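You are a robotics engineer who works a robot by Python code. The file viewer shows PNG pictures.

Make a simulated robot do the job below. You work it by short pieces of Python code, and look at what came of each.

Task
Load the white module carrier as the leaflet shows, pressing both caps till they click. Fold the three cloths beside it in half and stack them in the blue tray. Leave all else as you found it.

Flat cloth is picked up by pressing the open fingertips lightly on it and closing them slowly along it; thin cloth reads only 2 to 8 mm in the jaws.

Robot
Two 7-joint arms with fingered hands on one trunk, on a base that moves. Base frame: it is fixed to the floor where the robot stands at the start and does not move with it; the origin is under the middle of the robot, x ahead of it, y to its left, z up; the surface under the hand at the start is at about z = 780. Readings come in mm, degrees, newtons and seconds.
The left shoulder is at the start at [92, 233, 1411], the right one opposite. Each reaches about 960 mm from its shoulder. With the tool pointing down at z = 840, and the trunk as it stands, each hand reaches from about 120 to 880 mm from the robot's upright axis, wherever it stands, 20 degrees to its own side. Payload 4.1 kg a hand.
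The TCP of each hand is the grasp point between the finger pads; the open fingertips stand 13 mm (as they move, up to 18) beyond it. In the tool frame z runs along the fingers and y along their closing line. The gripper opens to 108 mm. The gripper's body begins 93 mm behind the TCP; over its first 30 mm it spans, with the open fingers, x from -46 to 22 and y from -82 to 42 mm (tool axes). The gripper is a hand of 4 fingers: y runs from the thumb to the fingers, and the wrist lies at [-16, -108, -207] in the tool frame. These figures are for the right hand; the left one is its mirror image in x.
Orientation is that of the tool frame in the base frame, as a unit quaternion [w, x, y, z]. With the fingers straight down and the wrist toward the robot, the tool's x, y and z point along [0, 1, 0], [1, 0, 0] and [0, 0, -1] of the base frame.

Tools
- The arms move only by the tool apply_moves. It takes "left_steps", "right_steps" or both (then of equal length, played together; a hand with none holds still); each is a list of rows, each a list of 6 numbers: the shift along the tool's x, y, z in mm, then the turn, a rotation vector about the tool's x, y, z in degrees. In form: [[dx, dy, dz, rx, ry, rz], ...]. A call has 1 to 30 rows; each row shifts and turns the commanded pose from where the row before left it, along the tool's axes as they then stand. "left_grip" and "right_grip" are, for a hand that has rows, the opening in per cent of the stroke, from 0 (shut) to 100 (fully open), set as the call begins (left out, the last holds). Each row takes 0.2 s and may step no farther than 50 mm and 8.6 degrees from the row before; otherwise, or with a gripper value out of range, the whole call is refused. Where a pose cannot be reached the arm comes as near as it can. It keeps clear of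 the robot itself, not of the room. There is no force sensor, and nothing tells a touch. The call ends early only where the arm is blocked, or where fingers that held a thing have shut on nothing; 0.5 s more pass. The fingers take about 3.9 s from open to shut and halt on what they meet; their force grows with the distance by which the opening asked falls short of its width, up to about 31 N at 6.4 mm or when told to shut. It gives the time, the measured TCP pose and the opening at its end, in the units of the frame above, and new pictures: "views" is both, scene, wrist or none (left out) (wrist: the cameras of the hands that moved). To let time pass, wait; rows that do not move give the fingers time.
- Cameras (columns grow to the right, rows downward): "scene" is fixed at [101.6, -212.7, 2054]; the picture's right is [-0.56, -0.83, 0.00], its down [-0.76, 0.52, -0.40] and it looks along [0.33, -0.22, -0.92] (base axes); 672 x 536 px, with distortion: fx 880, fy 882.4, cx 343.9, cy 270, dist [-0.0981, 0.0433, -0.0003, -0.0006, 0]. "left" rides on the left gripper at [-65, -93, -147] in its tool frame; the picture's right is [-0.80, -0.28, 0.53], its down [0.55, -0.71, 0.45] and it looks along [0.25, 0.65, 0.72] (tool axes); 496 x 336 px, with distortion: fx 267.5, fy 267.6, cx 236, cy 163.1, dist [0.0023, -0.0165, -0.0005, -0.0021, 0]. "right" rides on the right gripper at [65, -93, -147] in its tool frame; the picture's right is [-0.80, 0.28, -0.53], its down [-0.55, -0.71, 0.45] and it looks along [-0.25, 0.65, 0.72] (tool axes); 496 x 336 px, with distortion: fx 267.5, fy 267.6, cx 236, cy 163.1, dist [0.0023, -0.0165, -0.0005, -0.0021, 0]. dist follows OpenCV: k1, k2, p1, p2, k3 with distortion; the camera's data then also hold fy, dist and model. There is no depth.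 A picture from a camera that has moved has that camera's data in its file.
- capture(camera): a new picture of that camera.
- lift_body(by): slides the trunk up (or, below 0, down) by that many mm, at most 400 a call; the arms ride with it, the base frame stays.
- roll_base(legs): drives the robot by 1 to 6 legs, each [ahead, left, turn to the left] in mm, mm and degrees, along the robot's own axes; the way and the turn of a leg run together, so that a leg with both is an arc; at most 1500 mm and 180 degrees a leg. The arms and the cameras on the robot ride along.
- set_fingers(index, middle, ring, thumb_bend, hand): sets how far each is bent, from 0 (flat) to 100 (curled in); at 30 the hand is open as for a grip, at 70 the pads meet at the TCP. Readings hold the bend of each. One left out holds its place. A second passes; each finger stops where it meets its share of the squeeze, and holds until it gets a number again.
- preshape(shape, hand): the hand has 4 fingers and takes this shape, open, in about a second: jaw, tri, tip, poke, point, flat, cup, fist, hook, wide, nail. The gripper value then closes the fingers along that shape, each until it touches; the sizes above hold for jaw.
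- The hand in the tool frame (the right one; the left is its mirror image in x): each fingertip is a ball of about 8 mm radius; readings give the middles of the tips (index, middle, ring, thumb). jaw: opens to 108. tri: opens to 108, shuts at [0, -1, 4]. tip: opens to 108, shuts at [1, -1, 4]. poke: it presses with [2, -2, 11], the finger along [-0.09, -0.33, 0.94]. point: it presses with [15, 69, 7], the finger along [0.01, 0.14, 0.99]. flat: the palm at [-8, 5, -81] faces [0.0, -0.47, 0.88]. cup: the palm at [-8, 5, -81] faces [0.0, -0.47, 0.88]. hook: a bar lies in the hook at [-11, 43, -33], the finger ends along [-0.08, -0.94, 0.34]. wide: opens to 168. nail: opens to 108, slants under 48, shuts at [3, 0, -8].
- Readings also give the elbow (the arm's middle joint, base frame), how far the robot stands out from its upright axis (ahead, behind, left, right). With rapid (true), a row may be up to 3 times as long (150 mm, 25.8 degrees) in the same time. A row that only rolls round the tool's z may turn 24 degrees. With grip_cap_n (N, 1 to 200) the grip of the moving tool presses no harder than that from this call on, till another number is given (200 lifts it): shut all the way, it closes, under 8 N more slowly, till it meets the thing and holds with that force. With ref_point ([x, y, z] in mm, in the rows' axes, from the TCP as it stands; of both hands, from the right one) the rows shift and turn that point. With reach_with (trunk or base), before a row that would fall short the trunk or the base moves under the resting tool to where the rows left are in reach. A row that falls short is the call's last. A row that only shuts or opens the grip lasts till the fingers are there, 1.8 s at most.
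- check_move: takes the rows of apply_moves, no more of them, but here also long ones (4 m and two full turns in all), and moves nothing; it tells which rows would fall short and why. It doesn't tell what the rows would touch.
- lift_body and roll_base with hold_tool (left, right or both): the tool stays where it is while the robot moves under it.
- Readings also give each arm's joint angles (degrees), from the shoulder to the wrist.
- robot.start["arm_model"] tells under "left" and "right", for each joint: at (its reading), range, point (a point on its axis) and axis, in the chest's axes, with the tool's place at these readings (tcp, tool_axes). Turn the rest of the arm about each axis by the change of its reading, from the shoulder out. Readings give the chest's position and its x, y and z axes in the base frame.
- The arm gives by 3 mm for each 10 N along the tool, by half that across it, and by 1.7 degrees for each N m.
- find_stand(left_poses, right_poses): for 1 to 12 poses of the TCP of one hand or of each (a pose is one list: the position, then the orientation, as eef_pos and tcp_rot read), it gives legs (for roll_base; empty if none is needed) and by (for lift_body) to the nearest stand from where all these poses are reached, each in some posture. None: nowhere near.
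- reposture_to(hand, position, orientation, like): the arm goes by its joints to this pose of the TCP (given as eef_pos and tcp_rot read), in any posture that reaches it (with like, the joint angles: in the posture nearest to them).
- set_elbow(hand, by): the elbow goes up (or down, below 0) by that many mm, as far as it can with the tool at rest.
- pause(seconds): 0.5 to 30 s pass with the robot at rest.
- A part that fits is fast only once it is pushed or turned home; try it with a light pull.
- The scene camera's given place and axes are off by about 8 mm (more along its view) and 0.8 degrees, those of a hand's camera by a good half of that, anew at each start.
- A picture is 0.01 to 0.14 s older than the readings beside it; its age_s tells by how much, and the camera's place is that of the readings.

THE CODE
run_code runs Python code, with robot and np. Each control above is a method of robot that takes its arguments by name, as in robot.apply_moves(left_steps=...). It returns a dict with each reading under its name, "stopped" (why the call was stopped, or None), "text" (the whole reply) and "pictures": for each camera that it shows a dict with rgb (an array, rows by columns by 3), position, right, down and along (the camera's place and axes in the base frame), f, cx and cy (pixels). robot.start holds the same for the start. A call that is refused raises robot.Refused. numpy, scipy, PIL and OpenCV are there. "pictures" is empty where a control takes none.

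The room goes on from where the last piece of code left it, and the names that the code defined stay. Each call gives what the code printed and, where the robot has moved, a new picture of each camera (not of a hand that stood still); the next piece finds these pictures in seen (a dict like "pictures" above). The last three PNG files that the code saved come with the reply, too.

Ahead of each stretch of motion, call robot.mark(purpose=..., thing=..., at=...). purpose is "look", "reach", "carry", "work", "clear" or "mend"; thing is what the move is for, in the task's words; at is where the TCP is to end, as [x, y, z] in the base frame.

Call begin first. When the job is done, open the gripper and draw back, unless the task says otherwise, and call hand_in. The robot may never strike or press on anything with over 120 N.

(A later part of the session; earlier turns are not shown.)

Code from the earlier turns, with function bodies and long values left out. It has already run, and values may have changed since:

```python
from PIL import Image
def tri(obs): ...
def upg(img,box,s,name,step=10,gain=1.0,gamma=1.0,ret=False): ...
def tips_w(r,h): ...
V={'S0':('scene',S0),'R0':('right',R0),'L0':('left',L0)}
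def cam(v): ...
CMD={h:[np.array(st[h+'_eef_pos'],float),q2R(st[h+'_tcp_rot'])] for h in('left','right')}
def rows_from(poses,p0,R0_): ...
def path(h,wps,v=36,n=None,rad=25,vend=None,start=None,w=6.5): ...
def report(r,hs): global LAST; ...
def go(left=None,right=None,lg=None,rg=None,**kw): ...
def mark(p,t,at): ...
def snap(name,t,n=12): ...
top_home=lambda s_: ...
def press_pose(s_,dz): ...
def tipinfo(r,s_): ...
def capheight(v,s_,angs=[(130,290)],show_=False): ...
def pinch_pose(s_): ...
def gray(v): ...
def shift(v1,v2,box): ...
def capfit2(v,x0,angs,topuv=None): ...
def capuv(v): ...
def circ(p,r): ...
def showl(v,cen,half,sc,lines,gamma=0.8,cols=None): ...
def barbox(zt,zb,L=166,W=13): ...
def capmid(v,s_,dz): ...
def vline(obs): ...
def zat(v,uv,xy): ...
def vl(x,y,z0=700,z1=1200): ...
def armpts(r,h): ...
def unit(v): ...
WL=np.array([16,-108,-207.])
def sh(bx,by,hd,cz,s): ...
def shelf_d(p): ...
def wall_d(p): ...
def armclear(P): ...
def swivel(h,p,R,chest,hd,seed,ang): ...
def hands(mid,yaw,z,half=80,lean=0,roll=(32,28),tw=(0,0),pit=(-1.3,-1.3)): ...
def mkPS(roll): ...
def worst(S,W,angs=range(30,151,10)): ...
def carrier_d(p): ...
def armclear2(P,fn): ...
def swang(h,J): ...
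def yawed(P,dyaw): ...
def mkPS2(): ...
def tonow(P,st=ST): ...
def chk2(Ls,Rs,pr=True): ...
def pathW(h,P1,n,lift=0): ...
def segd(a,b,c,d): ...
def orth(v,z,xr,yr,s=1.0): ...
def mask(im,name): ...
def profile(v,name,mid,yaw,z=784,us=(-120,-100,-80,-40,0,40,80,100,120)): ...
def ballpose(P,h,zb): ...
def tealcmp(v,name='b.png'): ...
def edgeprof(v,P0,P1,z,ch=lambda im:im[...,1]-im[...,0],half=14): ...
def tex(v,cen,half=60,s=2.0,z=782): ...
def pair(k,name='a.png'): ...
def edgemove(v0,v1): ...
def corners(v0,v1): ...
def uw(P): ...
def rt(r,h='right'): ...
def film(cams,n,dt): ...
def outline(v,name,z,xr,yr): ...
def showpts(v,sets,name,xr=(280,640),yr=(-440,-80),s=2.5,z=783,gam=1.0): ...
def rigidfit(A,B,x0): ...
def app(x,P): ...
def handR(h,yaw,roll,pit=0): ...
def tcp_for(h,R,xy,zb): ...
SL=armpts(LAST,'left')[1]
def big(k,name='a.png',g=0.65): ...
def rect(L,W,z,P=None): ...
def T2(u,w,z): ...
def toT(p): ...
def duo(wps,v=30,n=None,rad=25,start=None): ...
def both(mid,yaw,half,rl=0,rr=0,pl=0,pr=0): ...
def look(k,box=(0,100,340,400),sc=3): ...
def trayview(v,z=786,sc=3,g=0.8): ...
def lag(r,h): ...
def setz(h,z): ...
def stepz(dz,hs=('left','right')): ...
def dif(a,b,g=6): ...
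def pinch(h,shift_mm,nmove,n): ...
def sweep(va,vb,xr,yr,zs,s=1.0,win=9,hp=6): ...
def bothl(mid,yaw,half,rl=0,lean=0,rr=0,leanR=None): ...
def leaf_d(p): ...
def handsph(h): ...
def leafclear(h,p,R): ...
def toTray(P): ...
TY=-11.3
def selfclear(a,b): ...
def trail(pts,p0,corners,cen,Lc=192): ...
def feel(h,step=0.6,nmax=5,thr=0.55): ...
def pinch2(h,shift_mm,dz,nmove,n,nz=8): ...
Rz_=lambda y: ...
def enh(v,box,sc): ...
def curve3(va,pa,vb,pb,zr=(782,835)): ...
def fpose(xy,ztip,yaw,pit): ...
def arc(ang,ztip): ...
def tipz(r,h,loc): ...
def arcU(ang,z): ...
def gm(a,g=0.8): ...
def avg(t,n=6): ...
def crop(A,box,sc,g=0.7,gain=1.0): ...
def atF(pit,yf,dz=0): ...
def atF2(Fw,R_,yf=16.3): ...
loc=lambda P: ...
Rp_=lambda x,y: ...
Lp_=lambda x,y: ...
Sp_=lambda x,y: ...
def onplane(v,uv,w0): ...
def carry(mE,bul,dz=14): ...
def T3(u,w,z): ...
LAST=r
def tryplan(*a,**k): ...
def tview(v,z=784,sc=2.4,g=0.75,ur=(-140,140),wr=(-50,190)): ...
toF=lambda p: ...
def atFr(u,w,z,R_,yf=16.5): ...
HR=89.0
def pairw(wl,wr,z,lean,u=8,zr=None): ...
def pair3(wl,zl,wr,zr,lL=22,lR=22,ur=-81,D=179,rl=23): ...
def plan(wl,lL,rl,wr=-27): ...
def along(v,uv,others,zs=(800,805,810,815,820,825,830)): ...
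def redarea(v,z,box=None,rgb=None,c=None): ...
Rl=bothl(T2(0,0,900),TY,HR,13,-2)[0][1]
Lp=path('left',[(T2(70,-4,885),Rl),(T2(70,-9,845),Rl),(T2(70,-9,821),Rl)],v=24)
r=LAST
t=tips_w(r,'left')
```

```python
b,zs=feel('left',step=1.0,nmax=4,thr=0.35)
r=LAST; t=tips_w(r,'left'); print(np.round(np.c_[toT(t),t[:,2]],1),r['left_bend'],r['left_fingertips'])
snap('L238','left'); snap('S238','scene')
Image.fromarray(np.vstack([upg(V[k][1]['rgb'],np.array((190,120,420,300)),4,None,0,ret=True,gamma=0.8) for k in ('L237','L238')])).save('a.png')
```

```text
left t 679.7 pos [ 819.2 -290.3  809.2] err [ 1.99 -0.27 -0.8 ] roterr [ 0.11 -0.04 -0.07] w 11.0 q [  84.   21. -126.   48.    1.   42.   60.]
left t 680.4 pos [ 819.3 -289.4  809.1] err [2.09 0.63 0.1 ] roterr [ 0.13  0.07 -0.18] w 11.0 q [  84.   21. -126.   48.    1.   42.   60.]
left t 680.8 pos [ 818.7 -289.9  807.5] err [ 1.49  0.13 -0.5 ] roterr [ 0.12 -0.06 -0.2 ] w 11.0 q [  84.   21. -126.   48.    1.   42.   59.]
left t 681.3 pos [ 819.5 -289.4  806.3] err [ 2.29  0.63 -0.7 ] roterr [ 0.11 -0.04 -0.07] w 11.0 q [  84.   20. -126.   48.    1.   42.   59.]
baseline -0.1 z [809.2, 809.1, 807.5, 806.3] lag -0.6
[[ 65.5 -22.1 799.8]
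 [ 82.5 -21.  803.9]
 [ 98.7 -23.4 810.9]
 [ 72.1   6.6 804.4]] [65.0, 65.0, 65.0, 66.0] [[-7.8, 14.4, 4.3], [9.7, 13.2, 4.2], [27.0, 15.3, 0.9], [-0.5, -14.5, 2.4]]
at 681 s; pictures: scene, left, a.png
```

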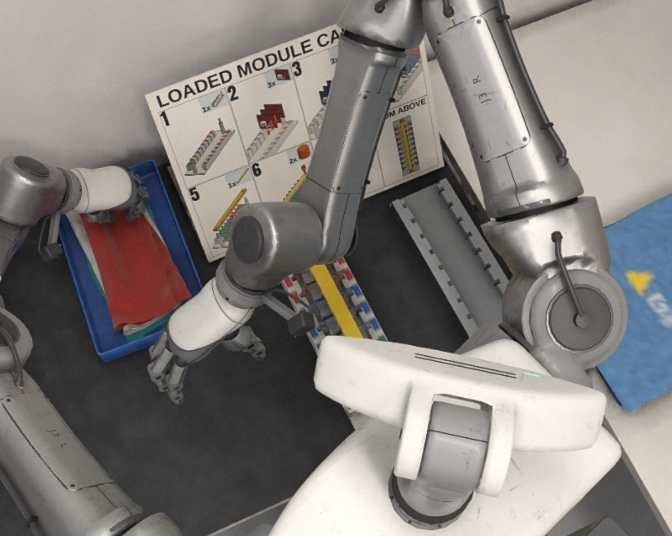

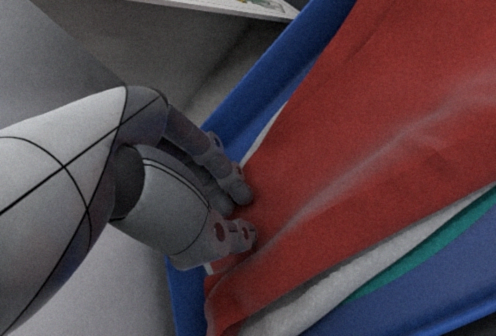

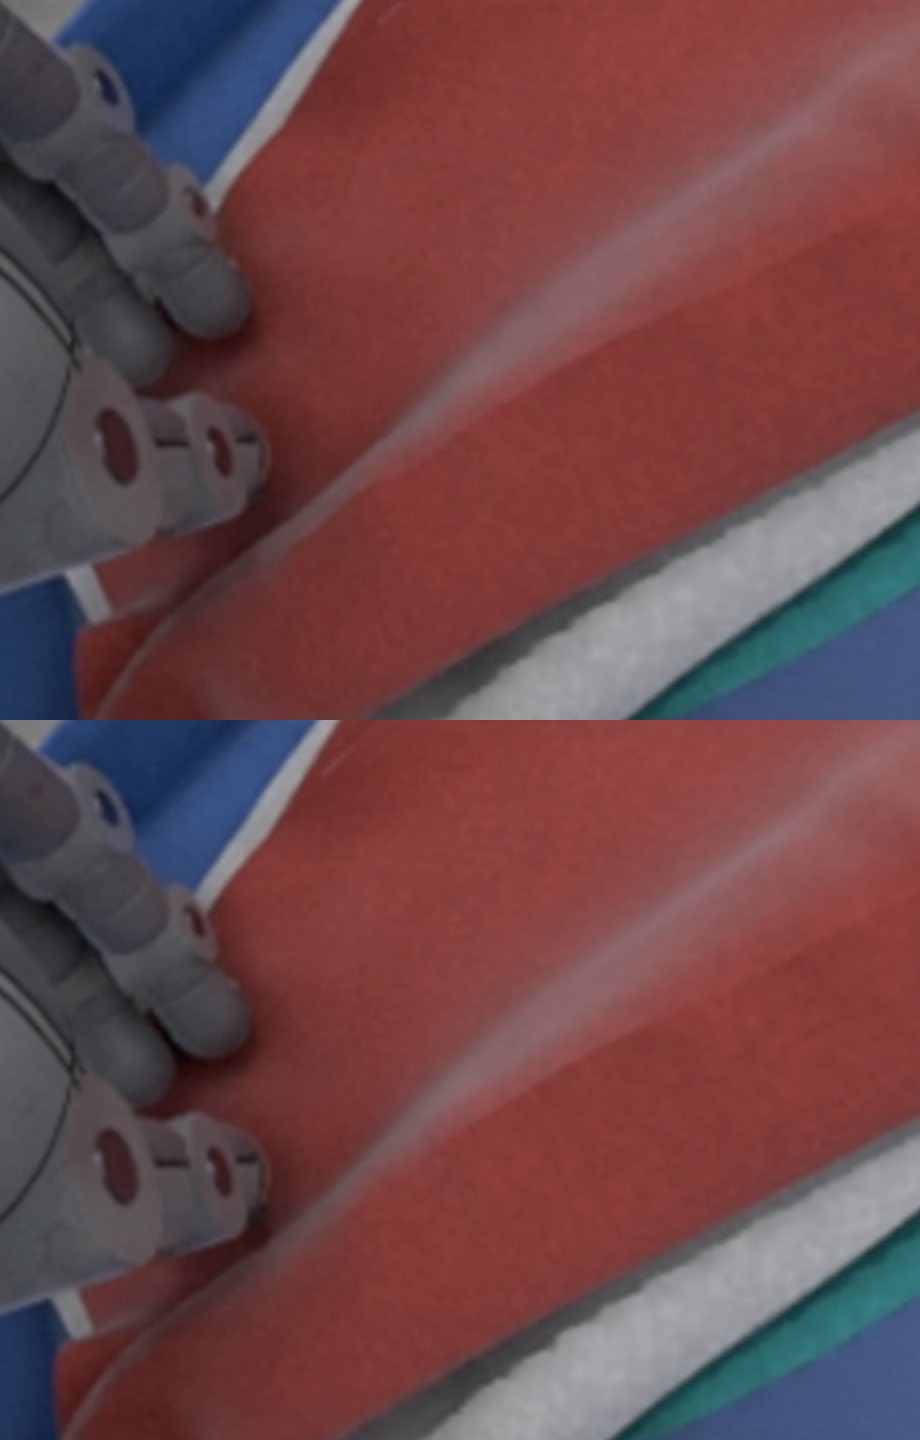

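```python
b,zs=feel('left',step=1.0,nmax=2,thr=0.9)
r=LAST; t=tips_w(r,'left'); print(np.round(np.c_[toT(t),t[:,2]],1),r['left_fingertips'])
mark('work','red cloth',CMD['left'][0])
r=robot.set_fingers(thumb_bend=48,hand='left'); report(r,['left'])
t=tips_w(r,'left'); print(np.round(np.c_[toT(t),t[:,2]],1),r['left_bend'],r['left_fingertips'])
look(239)
Image.fromarray(np.hstack([trayview(v,z=804,sc=2.5) for v in ['S238','S239','L239']])).save('b.png')
```

```text
left t 681.8 pos [ 819.7 -289.9  806.2] err [2.49 0.13 0.2 ] roterr [ 0.12 -0.06 -0.2 ] w 11.0 q [  84.   20. -126.   48.    1.   42.   59.]
baseline -0.7 z [806.2] lag 0.9
[[ 65.8 -22.6 799.7]
 [ 82.9 -21.5 803.8]
 [ 99.  -23.8 810.8]
 [ 72.4   6.2 804.3]] [[-7.8, 14.4, 4.3], [9.7, 13.2, 4.2], [27.0, 15.3, 0.9], [-0.5, -14.5, 2.4]]
left t 682.7 pos [ 819.1 -289.8  805.9] err [ 1.89  0.23 -0.1 ] roterr [ 0.12 -0.06 -0.2 ] w 37.8 q [  84.   20. -126.   48.    1.   42.   59.]
[[ 65.2 -22.6 799.4]
 [ 82.2 -21.5 803.5]
 [ 98.4 -23.8 810.5]
 [ 76.4  29.3 805.1]] [65.0, 65.0, 65.0, 51.0] [[-7.8, 14.4, 4.3], [9.7, 13.2, 4.2], [27.0, 15.3, 0.9], [4.1, -37.6, 3.2]]
at 683 s; pictures: scene, left, s.png, a.png, b.png
```

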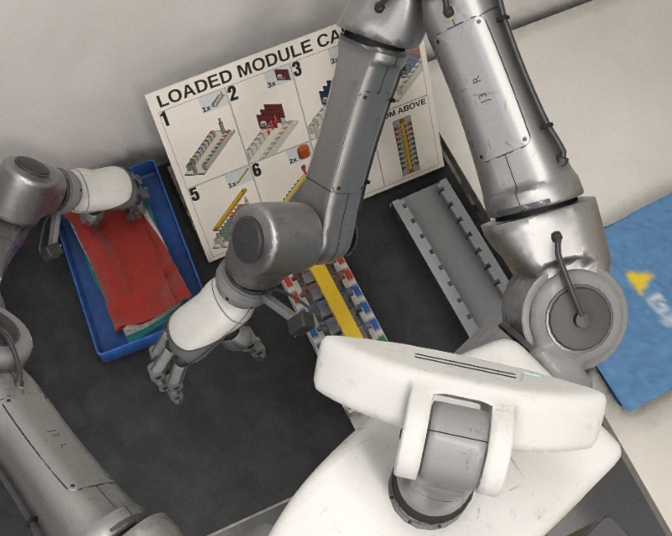

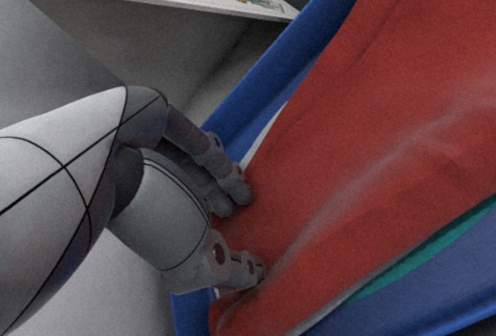

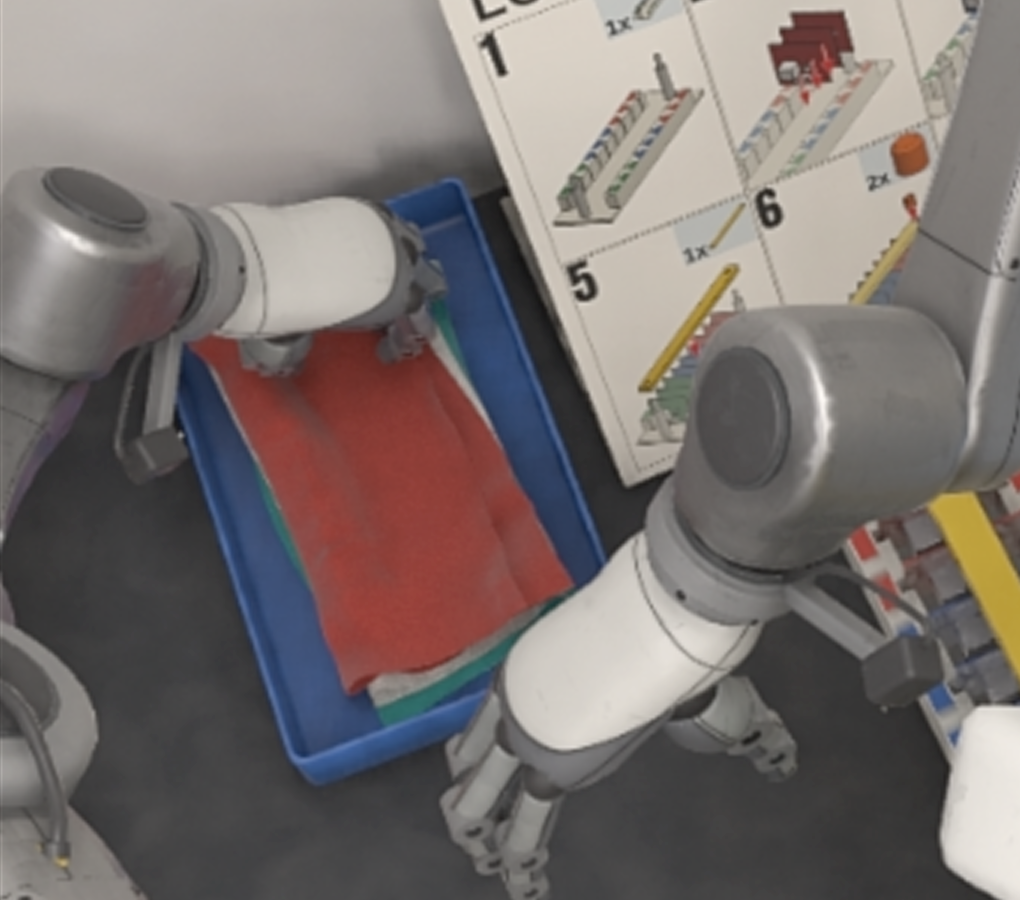

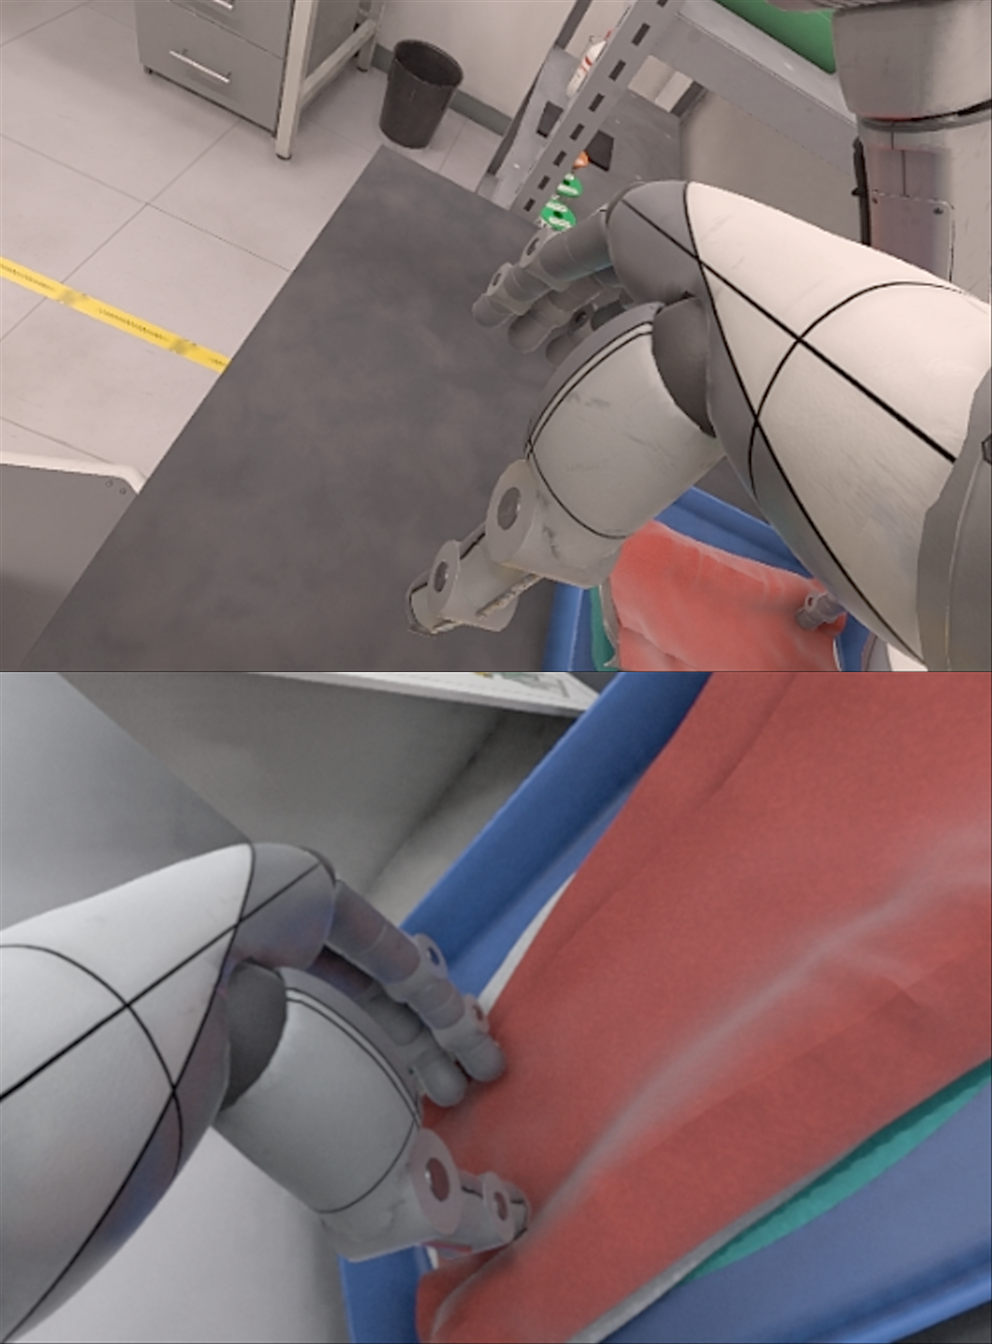

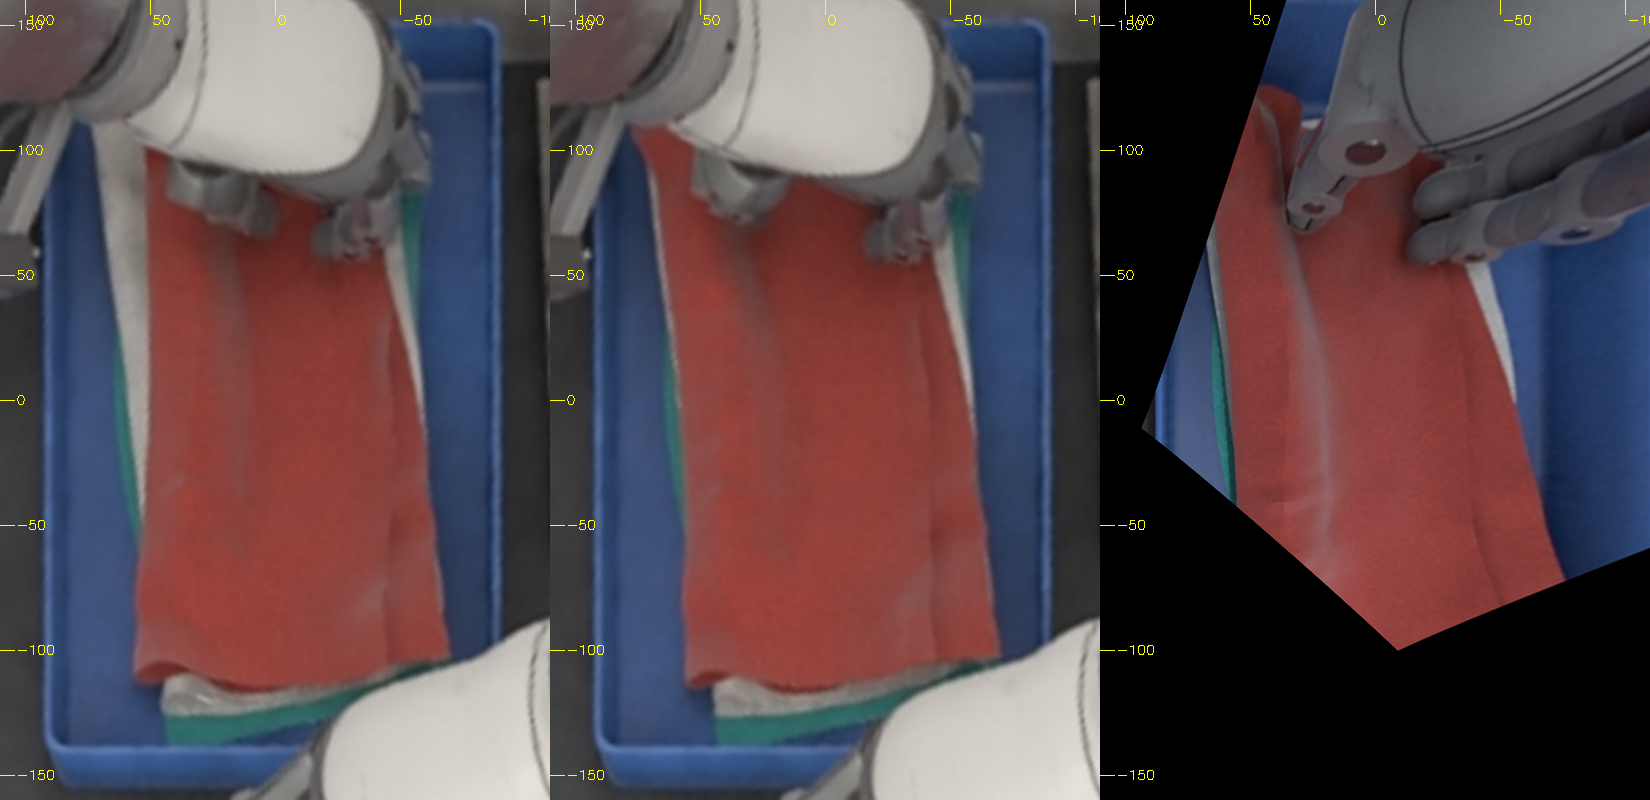

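```python
p0,R0=CMD['left']
RLe=bothl(T2(0,0,900),TY,HR,23,4)[0][1]
Lp=path('left',[(p0+np.array([0,0,60]),R0),(np.array([820,-172,985.]),RLe)],v=30,rad=25)
r=robot.check_move(left_steps=rows_from(Lp,*CMD['left'])); print(len(Lp),r['text'][:40],round(min(worst(SL,a[0]+a[1]@WL) for a in Lp)),[round(a[0][2]) for a in Lp])
if 'every row is in reach' in r['text']:
    mark('clear','red cloth',Lp[-1][0])
    go(left=Lp[:2]); go(left=Lp[2:],lg=85)
    look(240)
    Image.fromarray(np.hstack([trayview(v,z=803,sc=2.5) for v in ['S235','S240','L240']])).save('b.png')
    print(redarea('S240',804))
```

```text
11 every row is in reach
left fingertips at 38 [814, 831, 857, 880, 901, 921, 941, 960, 974, 982, 985]
left t 683.6 pos [ 819.4 -290.4  830.8] err [ 2.19 -0.37 -0.  ] roterr [ 0.12  0.07 -0.07] w 37.8 q [  87.   22. -126.   51.    0.   42.   61.]
left t 686.5 pos [ 820.9 -172.2  984.7] err [ 0.9 -0.2 -0.3] roterr [ 0.1  -0.12 -0.17] w 93.5 q [  94.   47. -119.   71.   -1.   43.   53.]
(26128, 28147, array([244., 124.]))
at 687 s; pictures: scene, left, s.png, a.png, b.png
```

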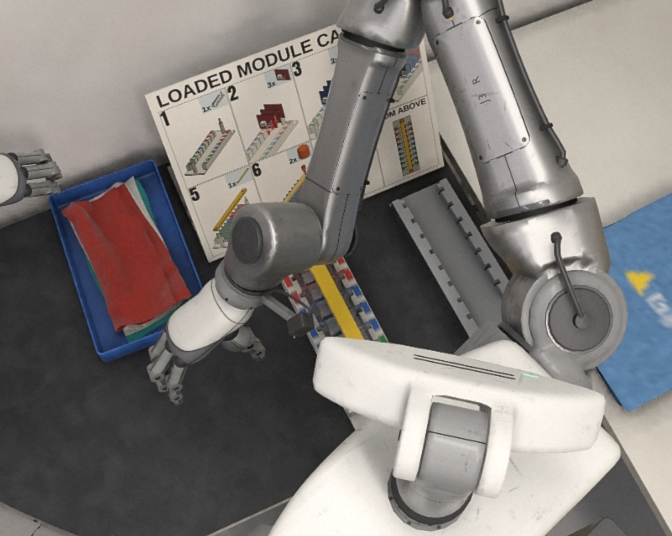

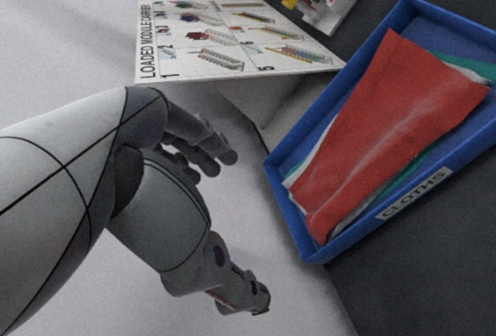

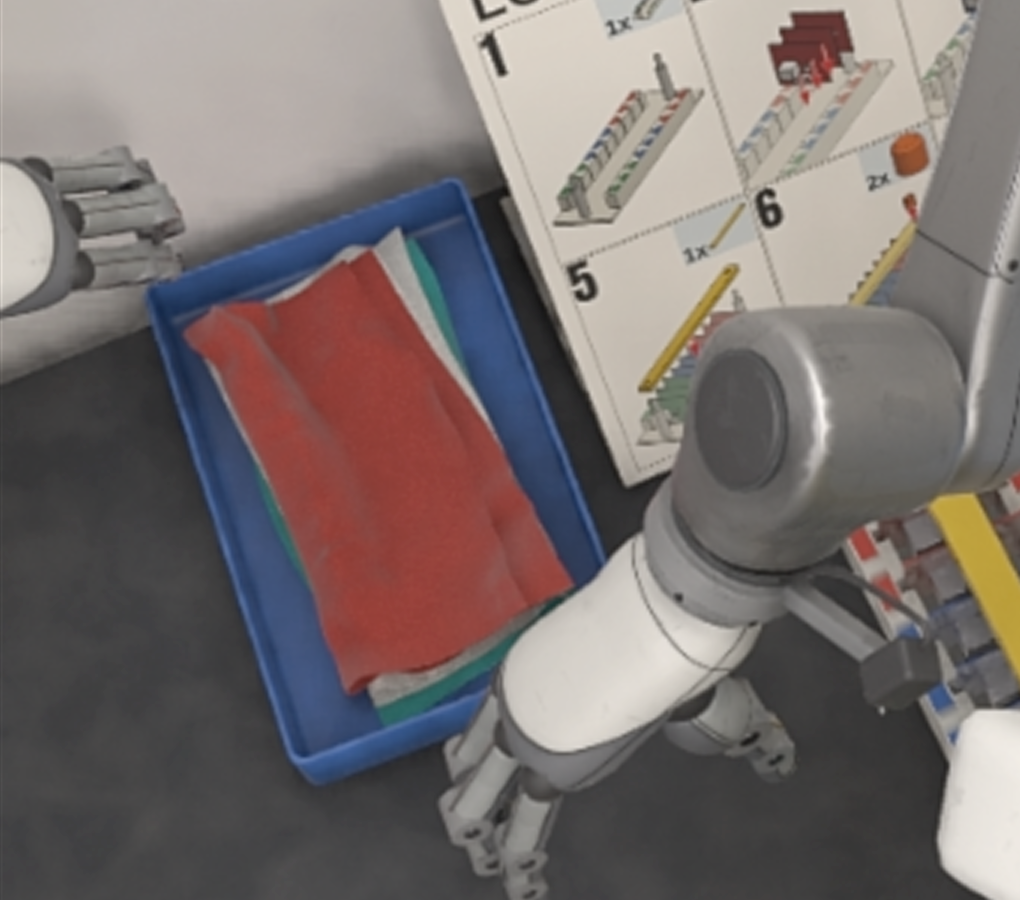

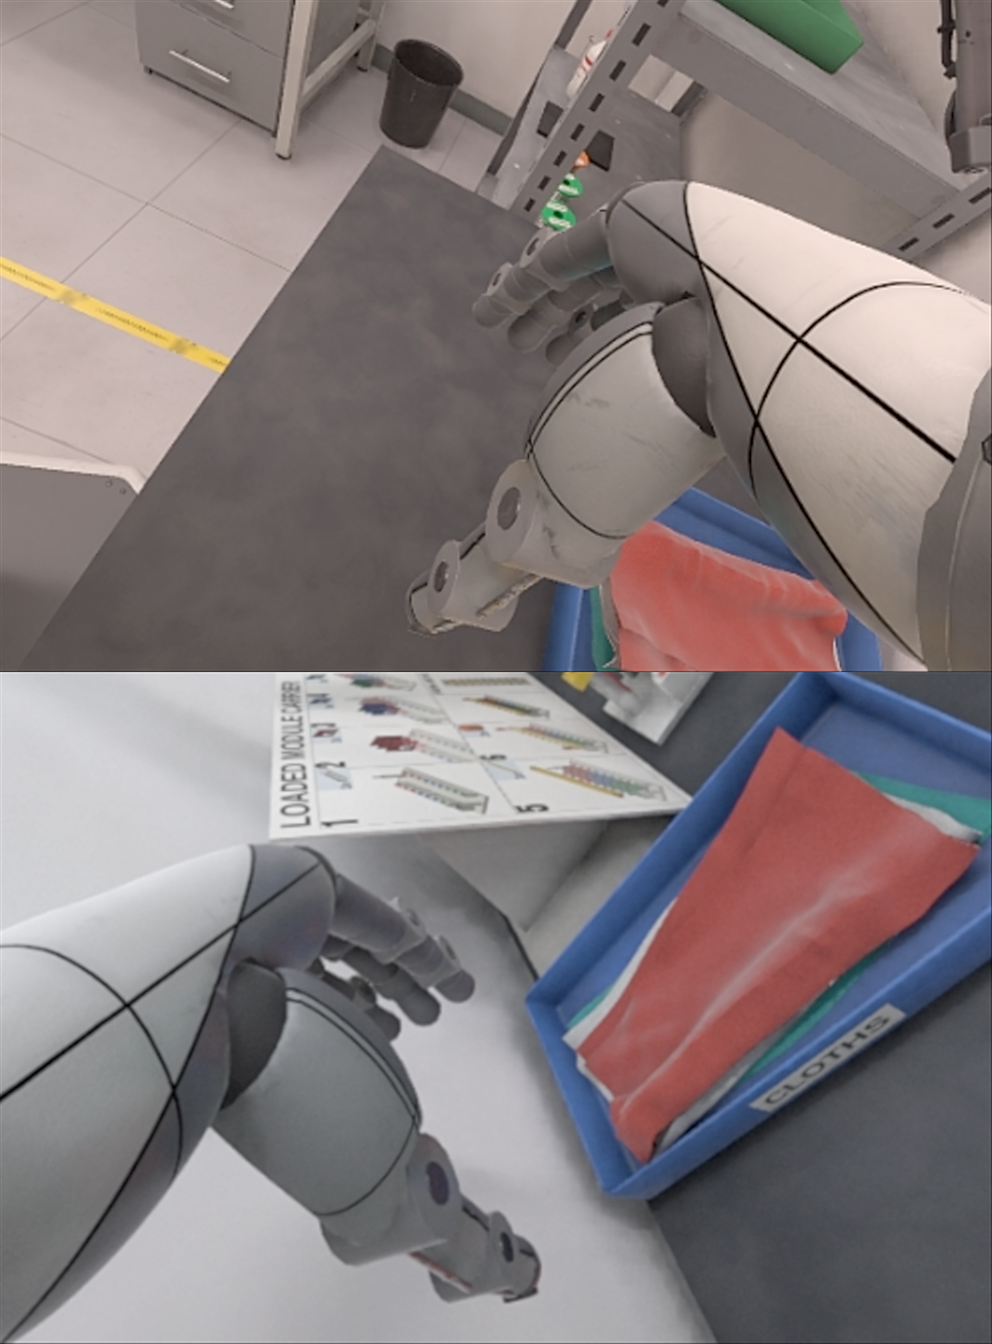

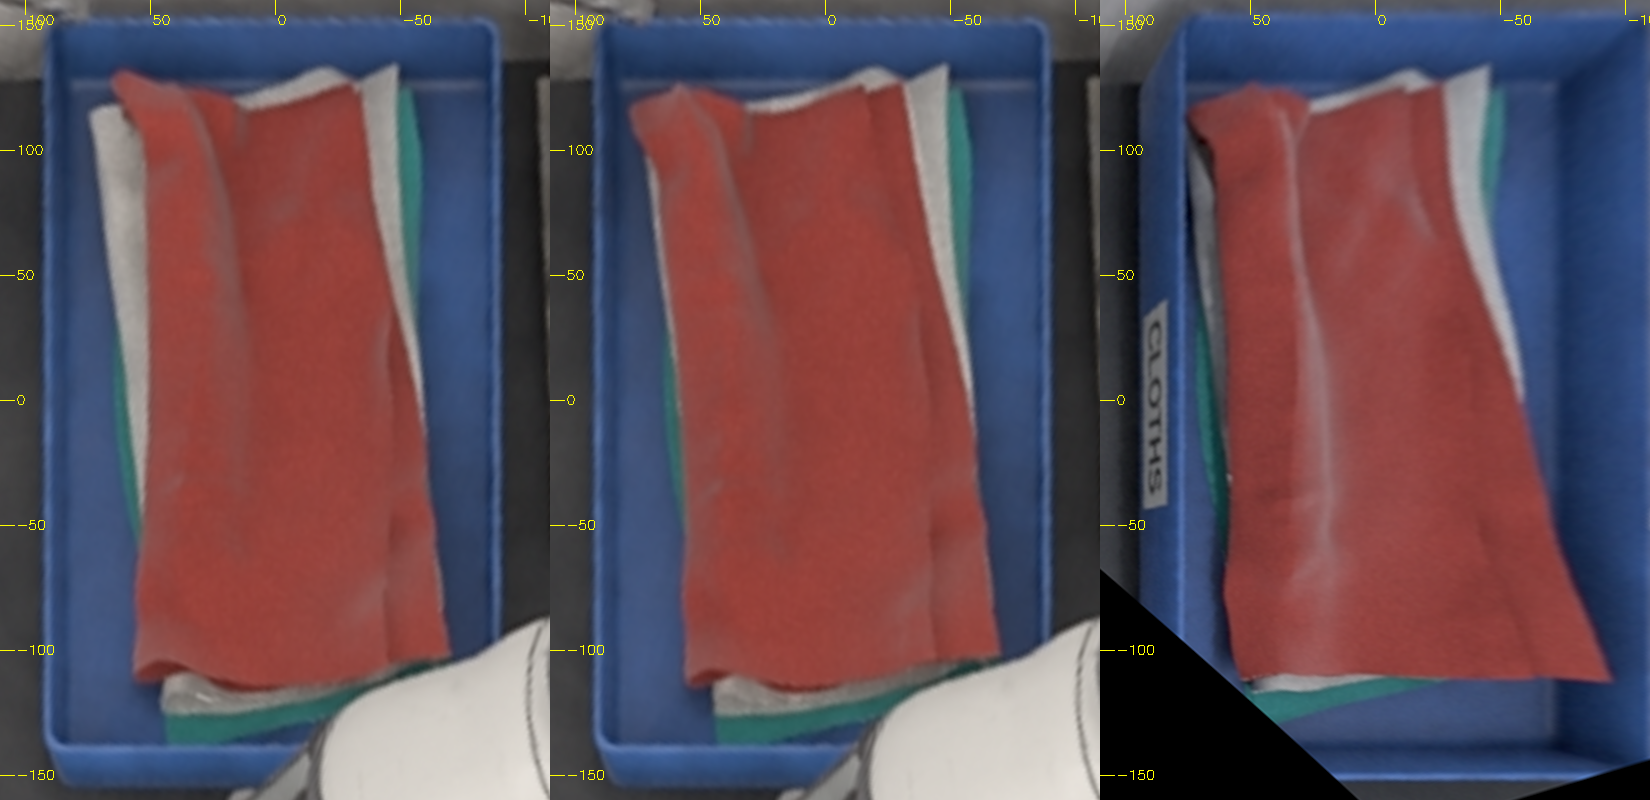

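```python
A=upg(V['L240'][1]['rgb'],np.array((360,0,496,110)),7,None,10,ret=True,gamma=0.8)
B=upg(V['S240'][1]['rgb'],np.array((95,255,231,365)),7,None,10,ret=True,gamma=0.8)
Image.fromarray(np.vstack([A,B])).save('a.png')
for nm,a,b in (('bottom corner',(389.5,27.5),(191,295.5)),('top corner',(406,38),(177.5,304.5)),('crease',(489,87),(116,332))):
    P,e=tri([(cam('L240'),a),(cam('S240'),b)]); print(nm,np.round(toT(P)),round(P[2],1),e)
print(toT(cam('L240')['position']),cam('L240')['position'][2])
Image.fromarray(np.hstack([trayview(v,z=812,sc=2.5) for v in ['S234','R234','L240']])).save('b.png')
```

```text
bottom corner [-110.  -70.] 823.7 [array([ 1.1, -0.4]), array([ 0.1, -0.7])]
top corner [-112.  -47.] 815.4 [array([ 2.4, -0.8]), array([ 0.2, -1.5])]
crease [-113.   54.] 803.2 [array([ 2.9, -0.3]), array([ 0.5, -1.2])]
[-67.75 206.8 ] 1088.9024540693017
at 687 s; pictures: a.png, b.png
```

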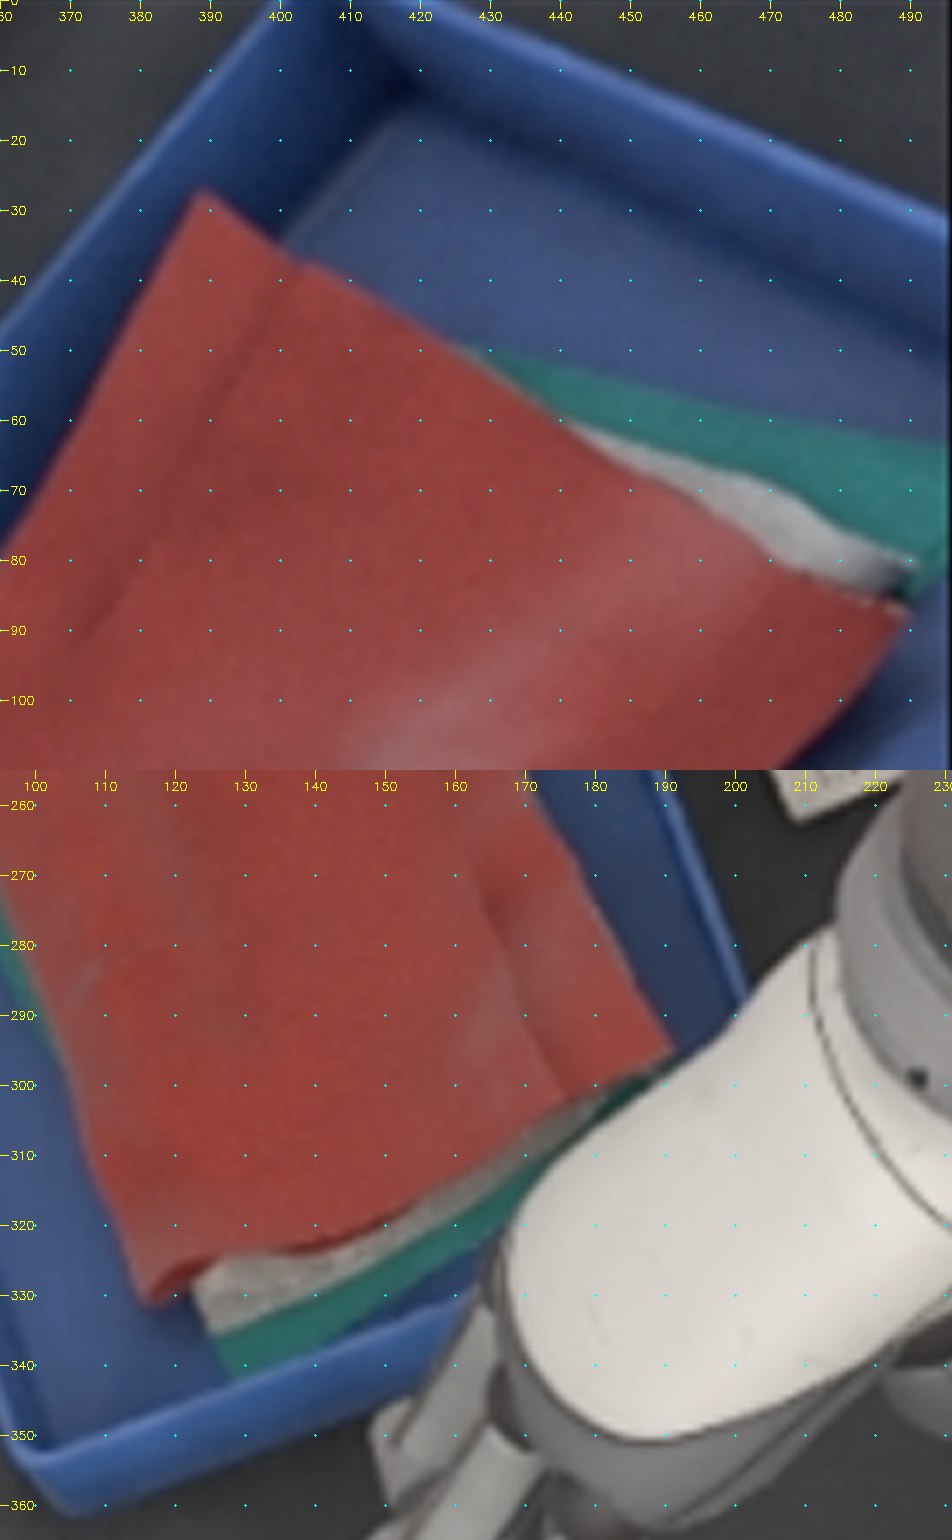

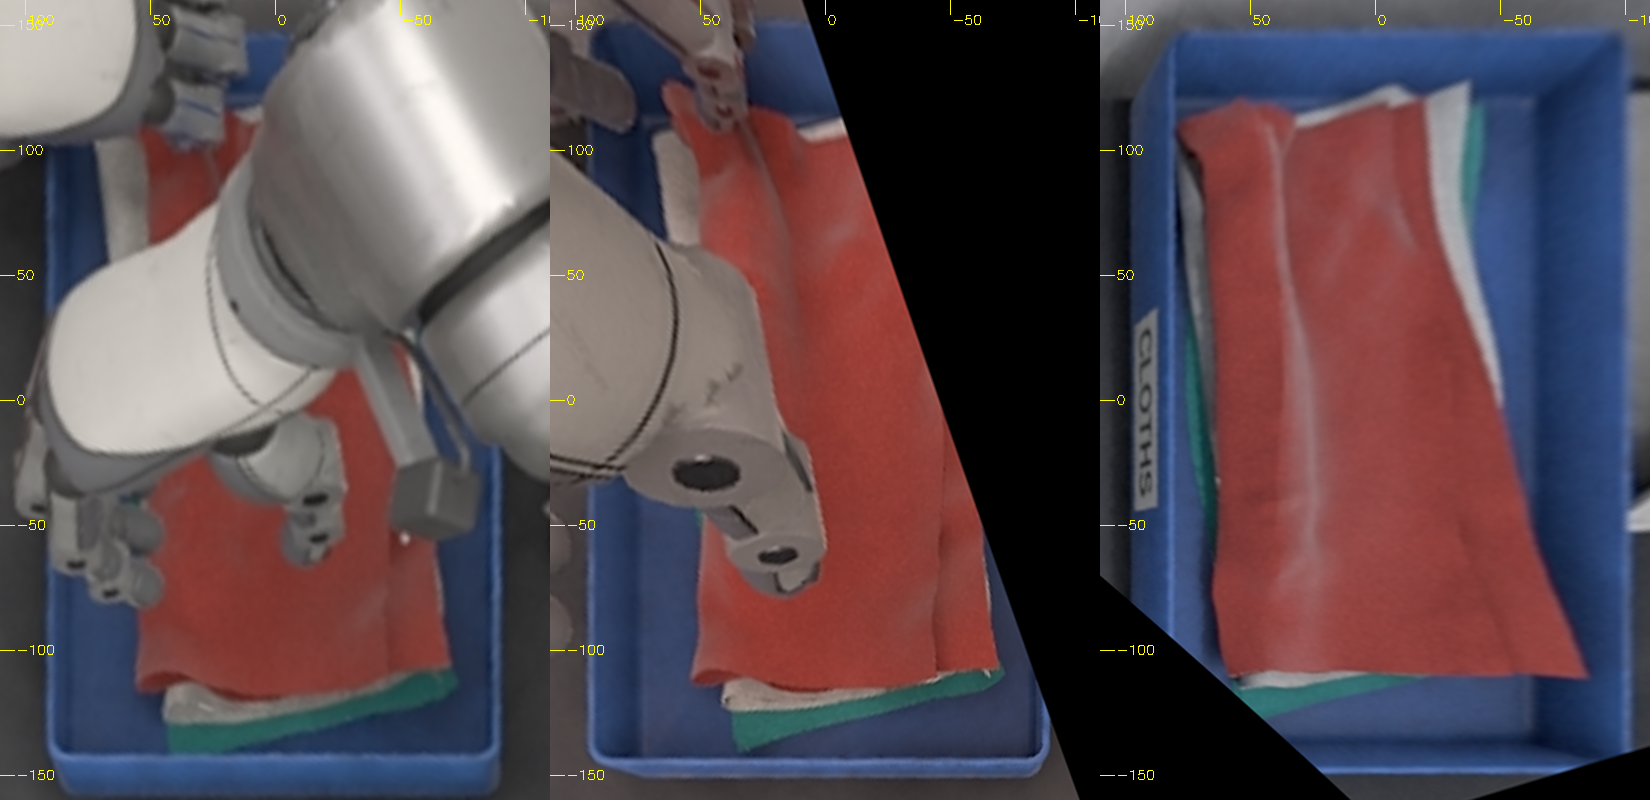

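Request:
hand_in()

```text
Handed in.
```

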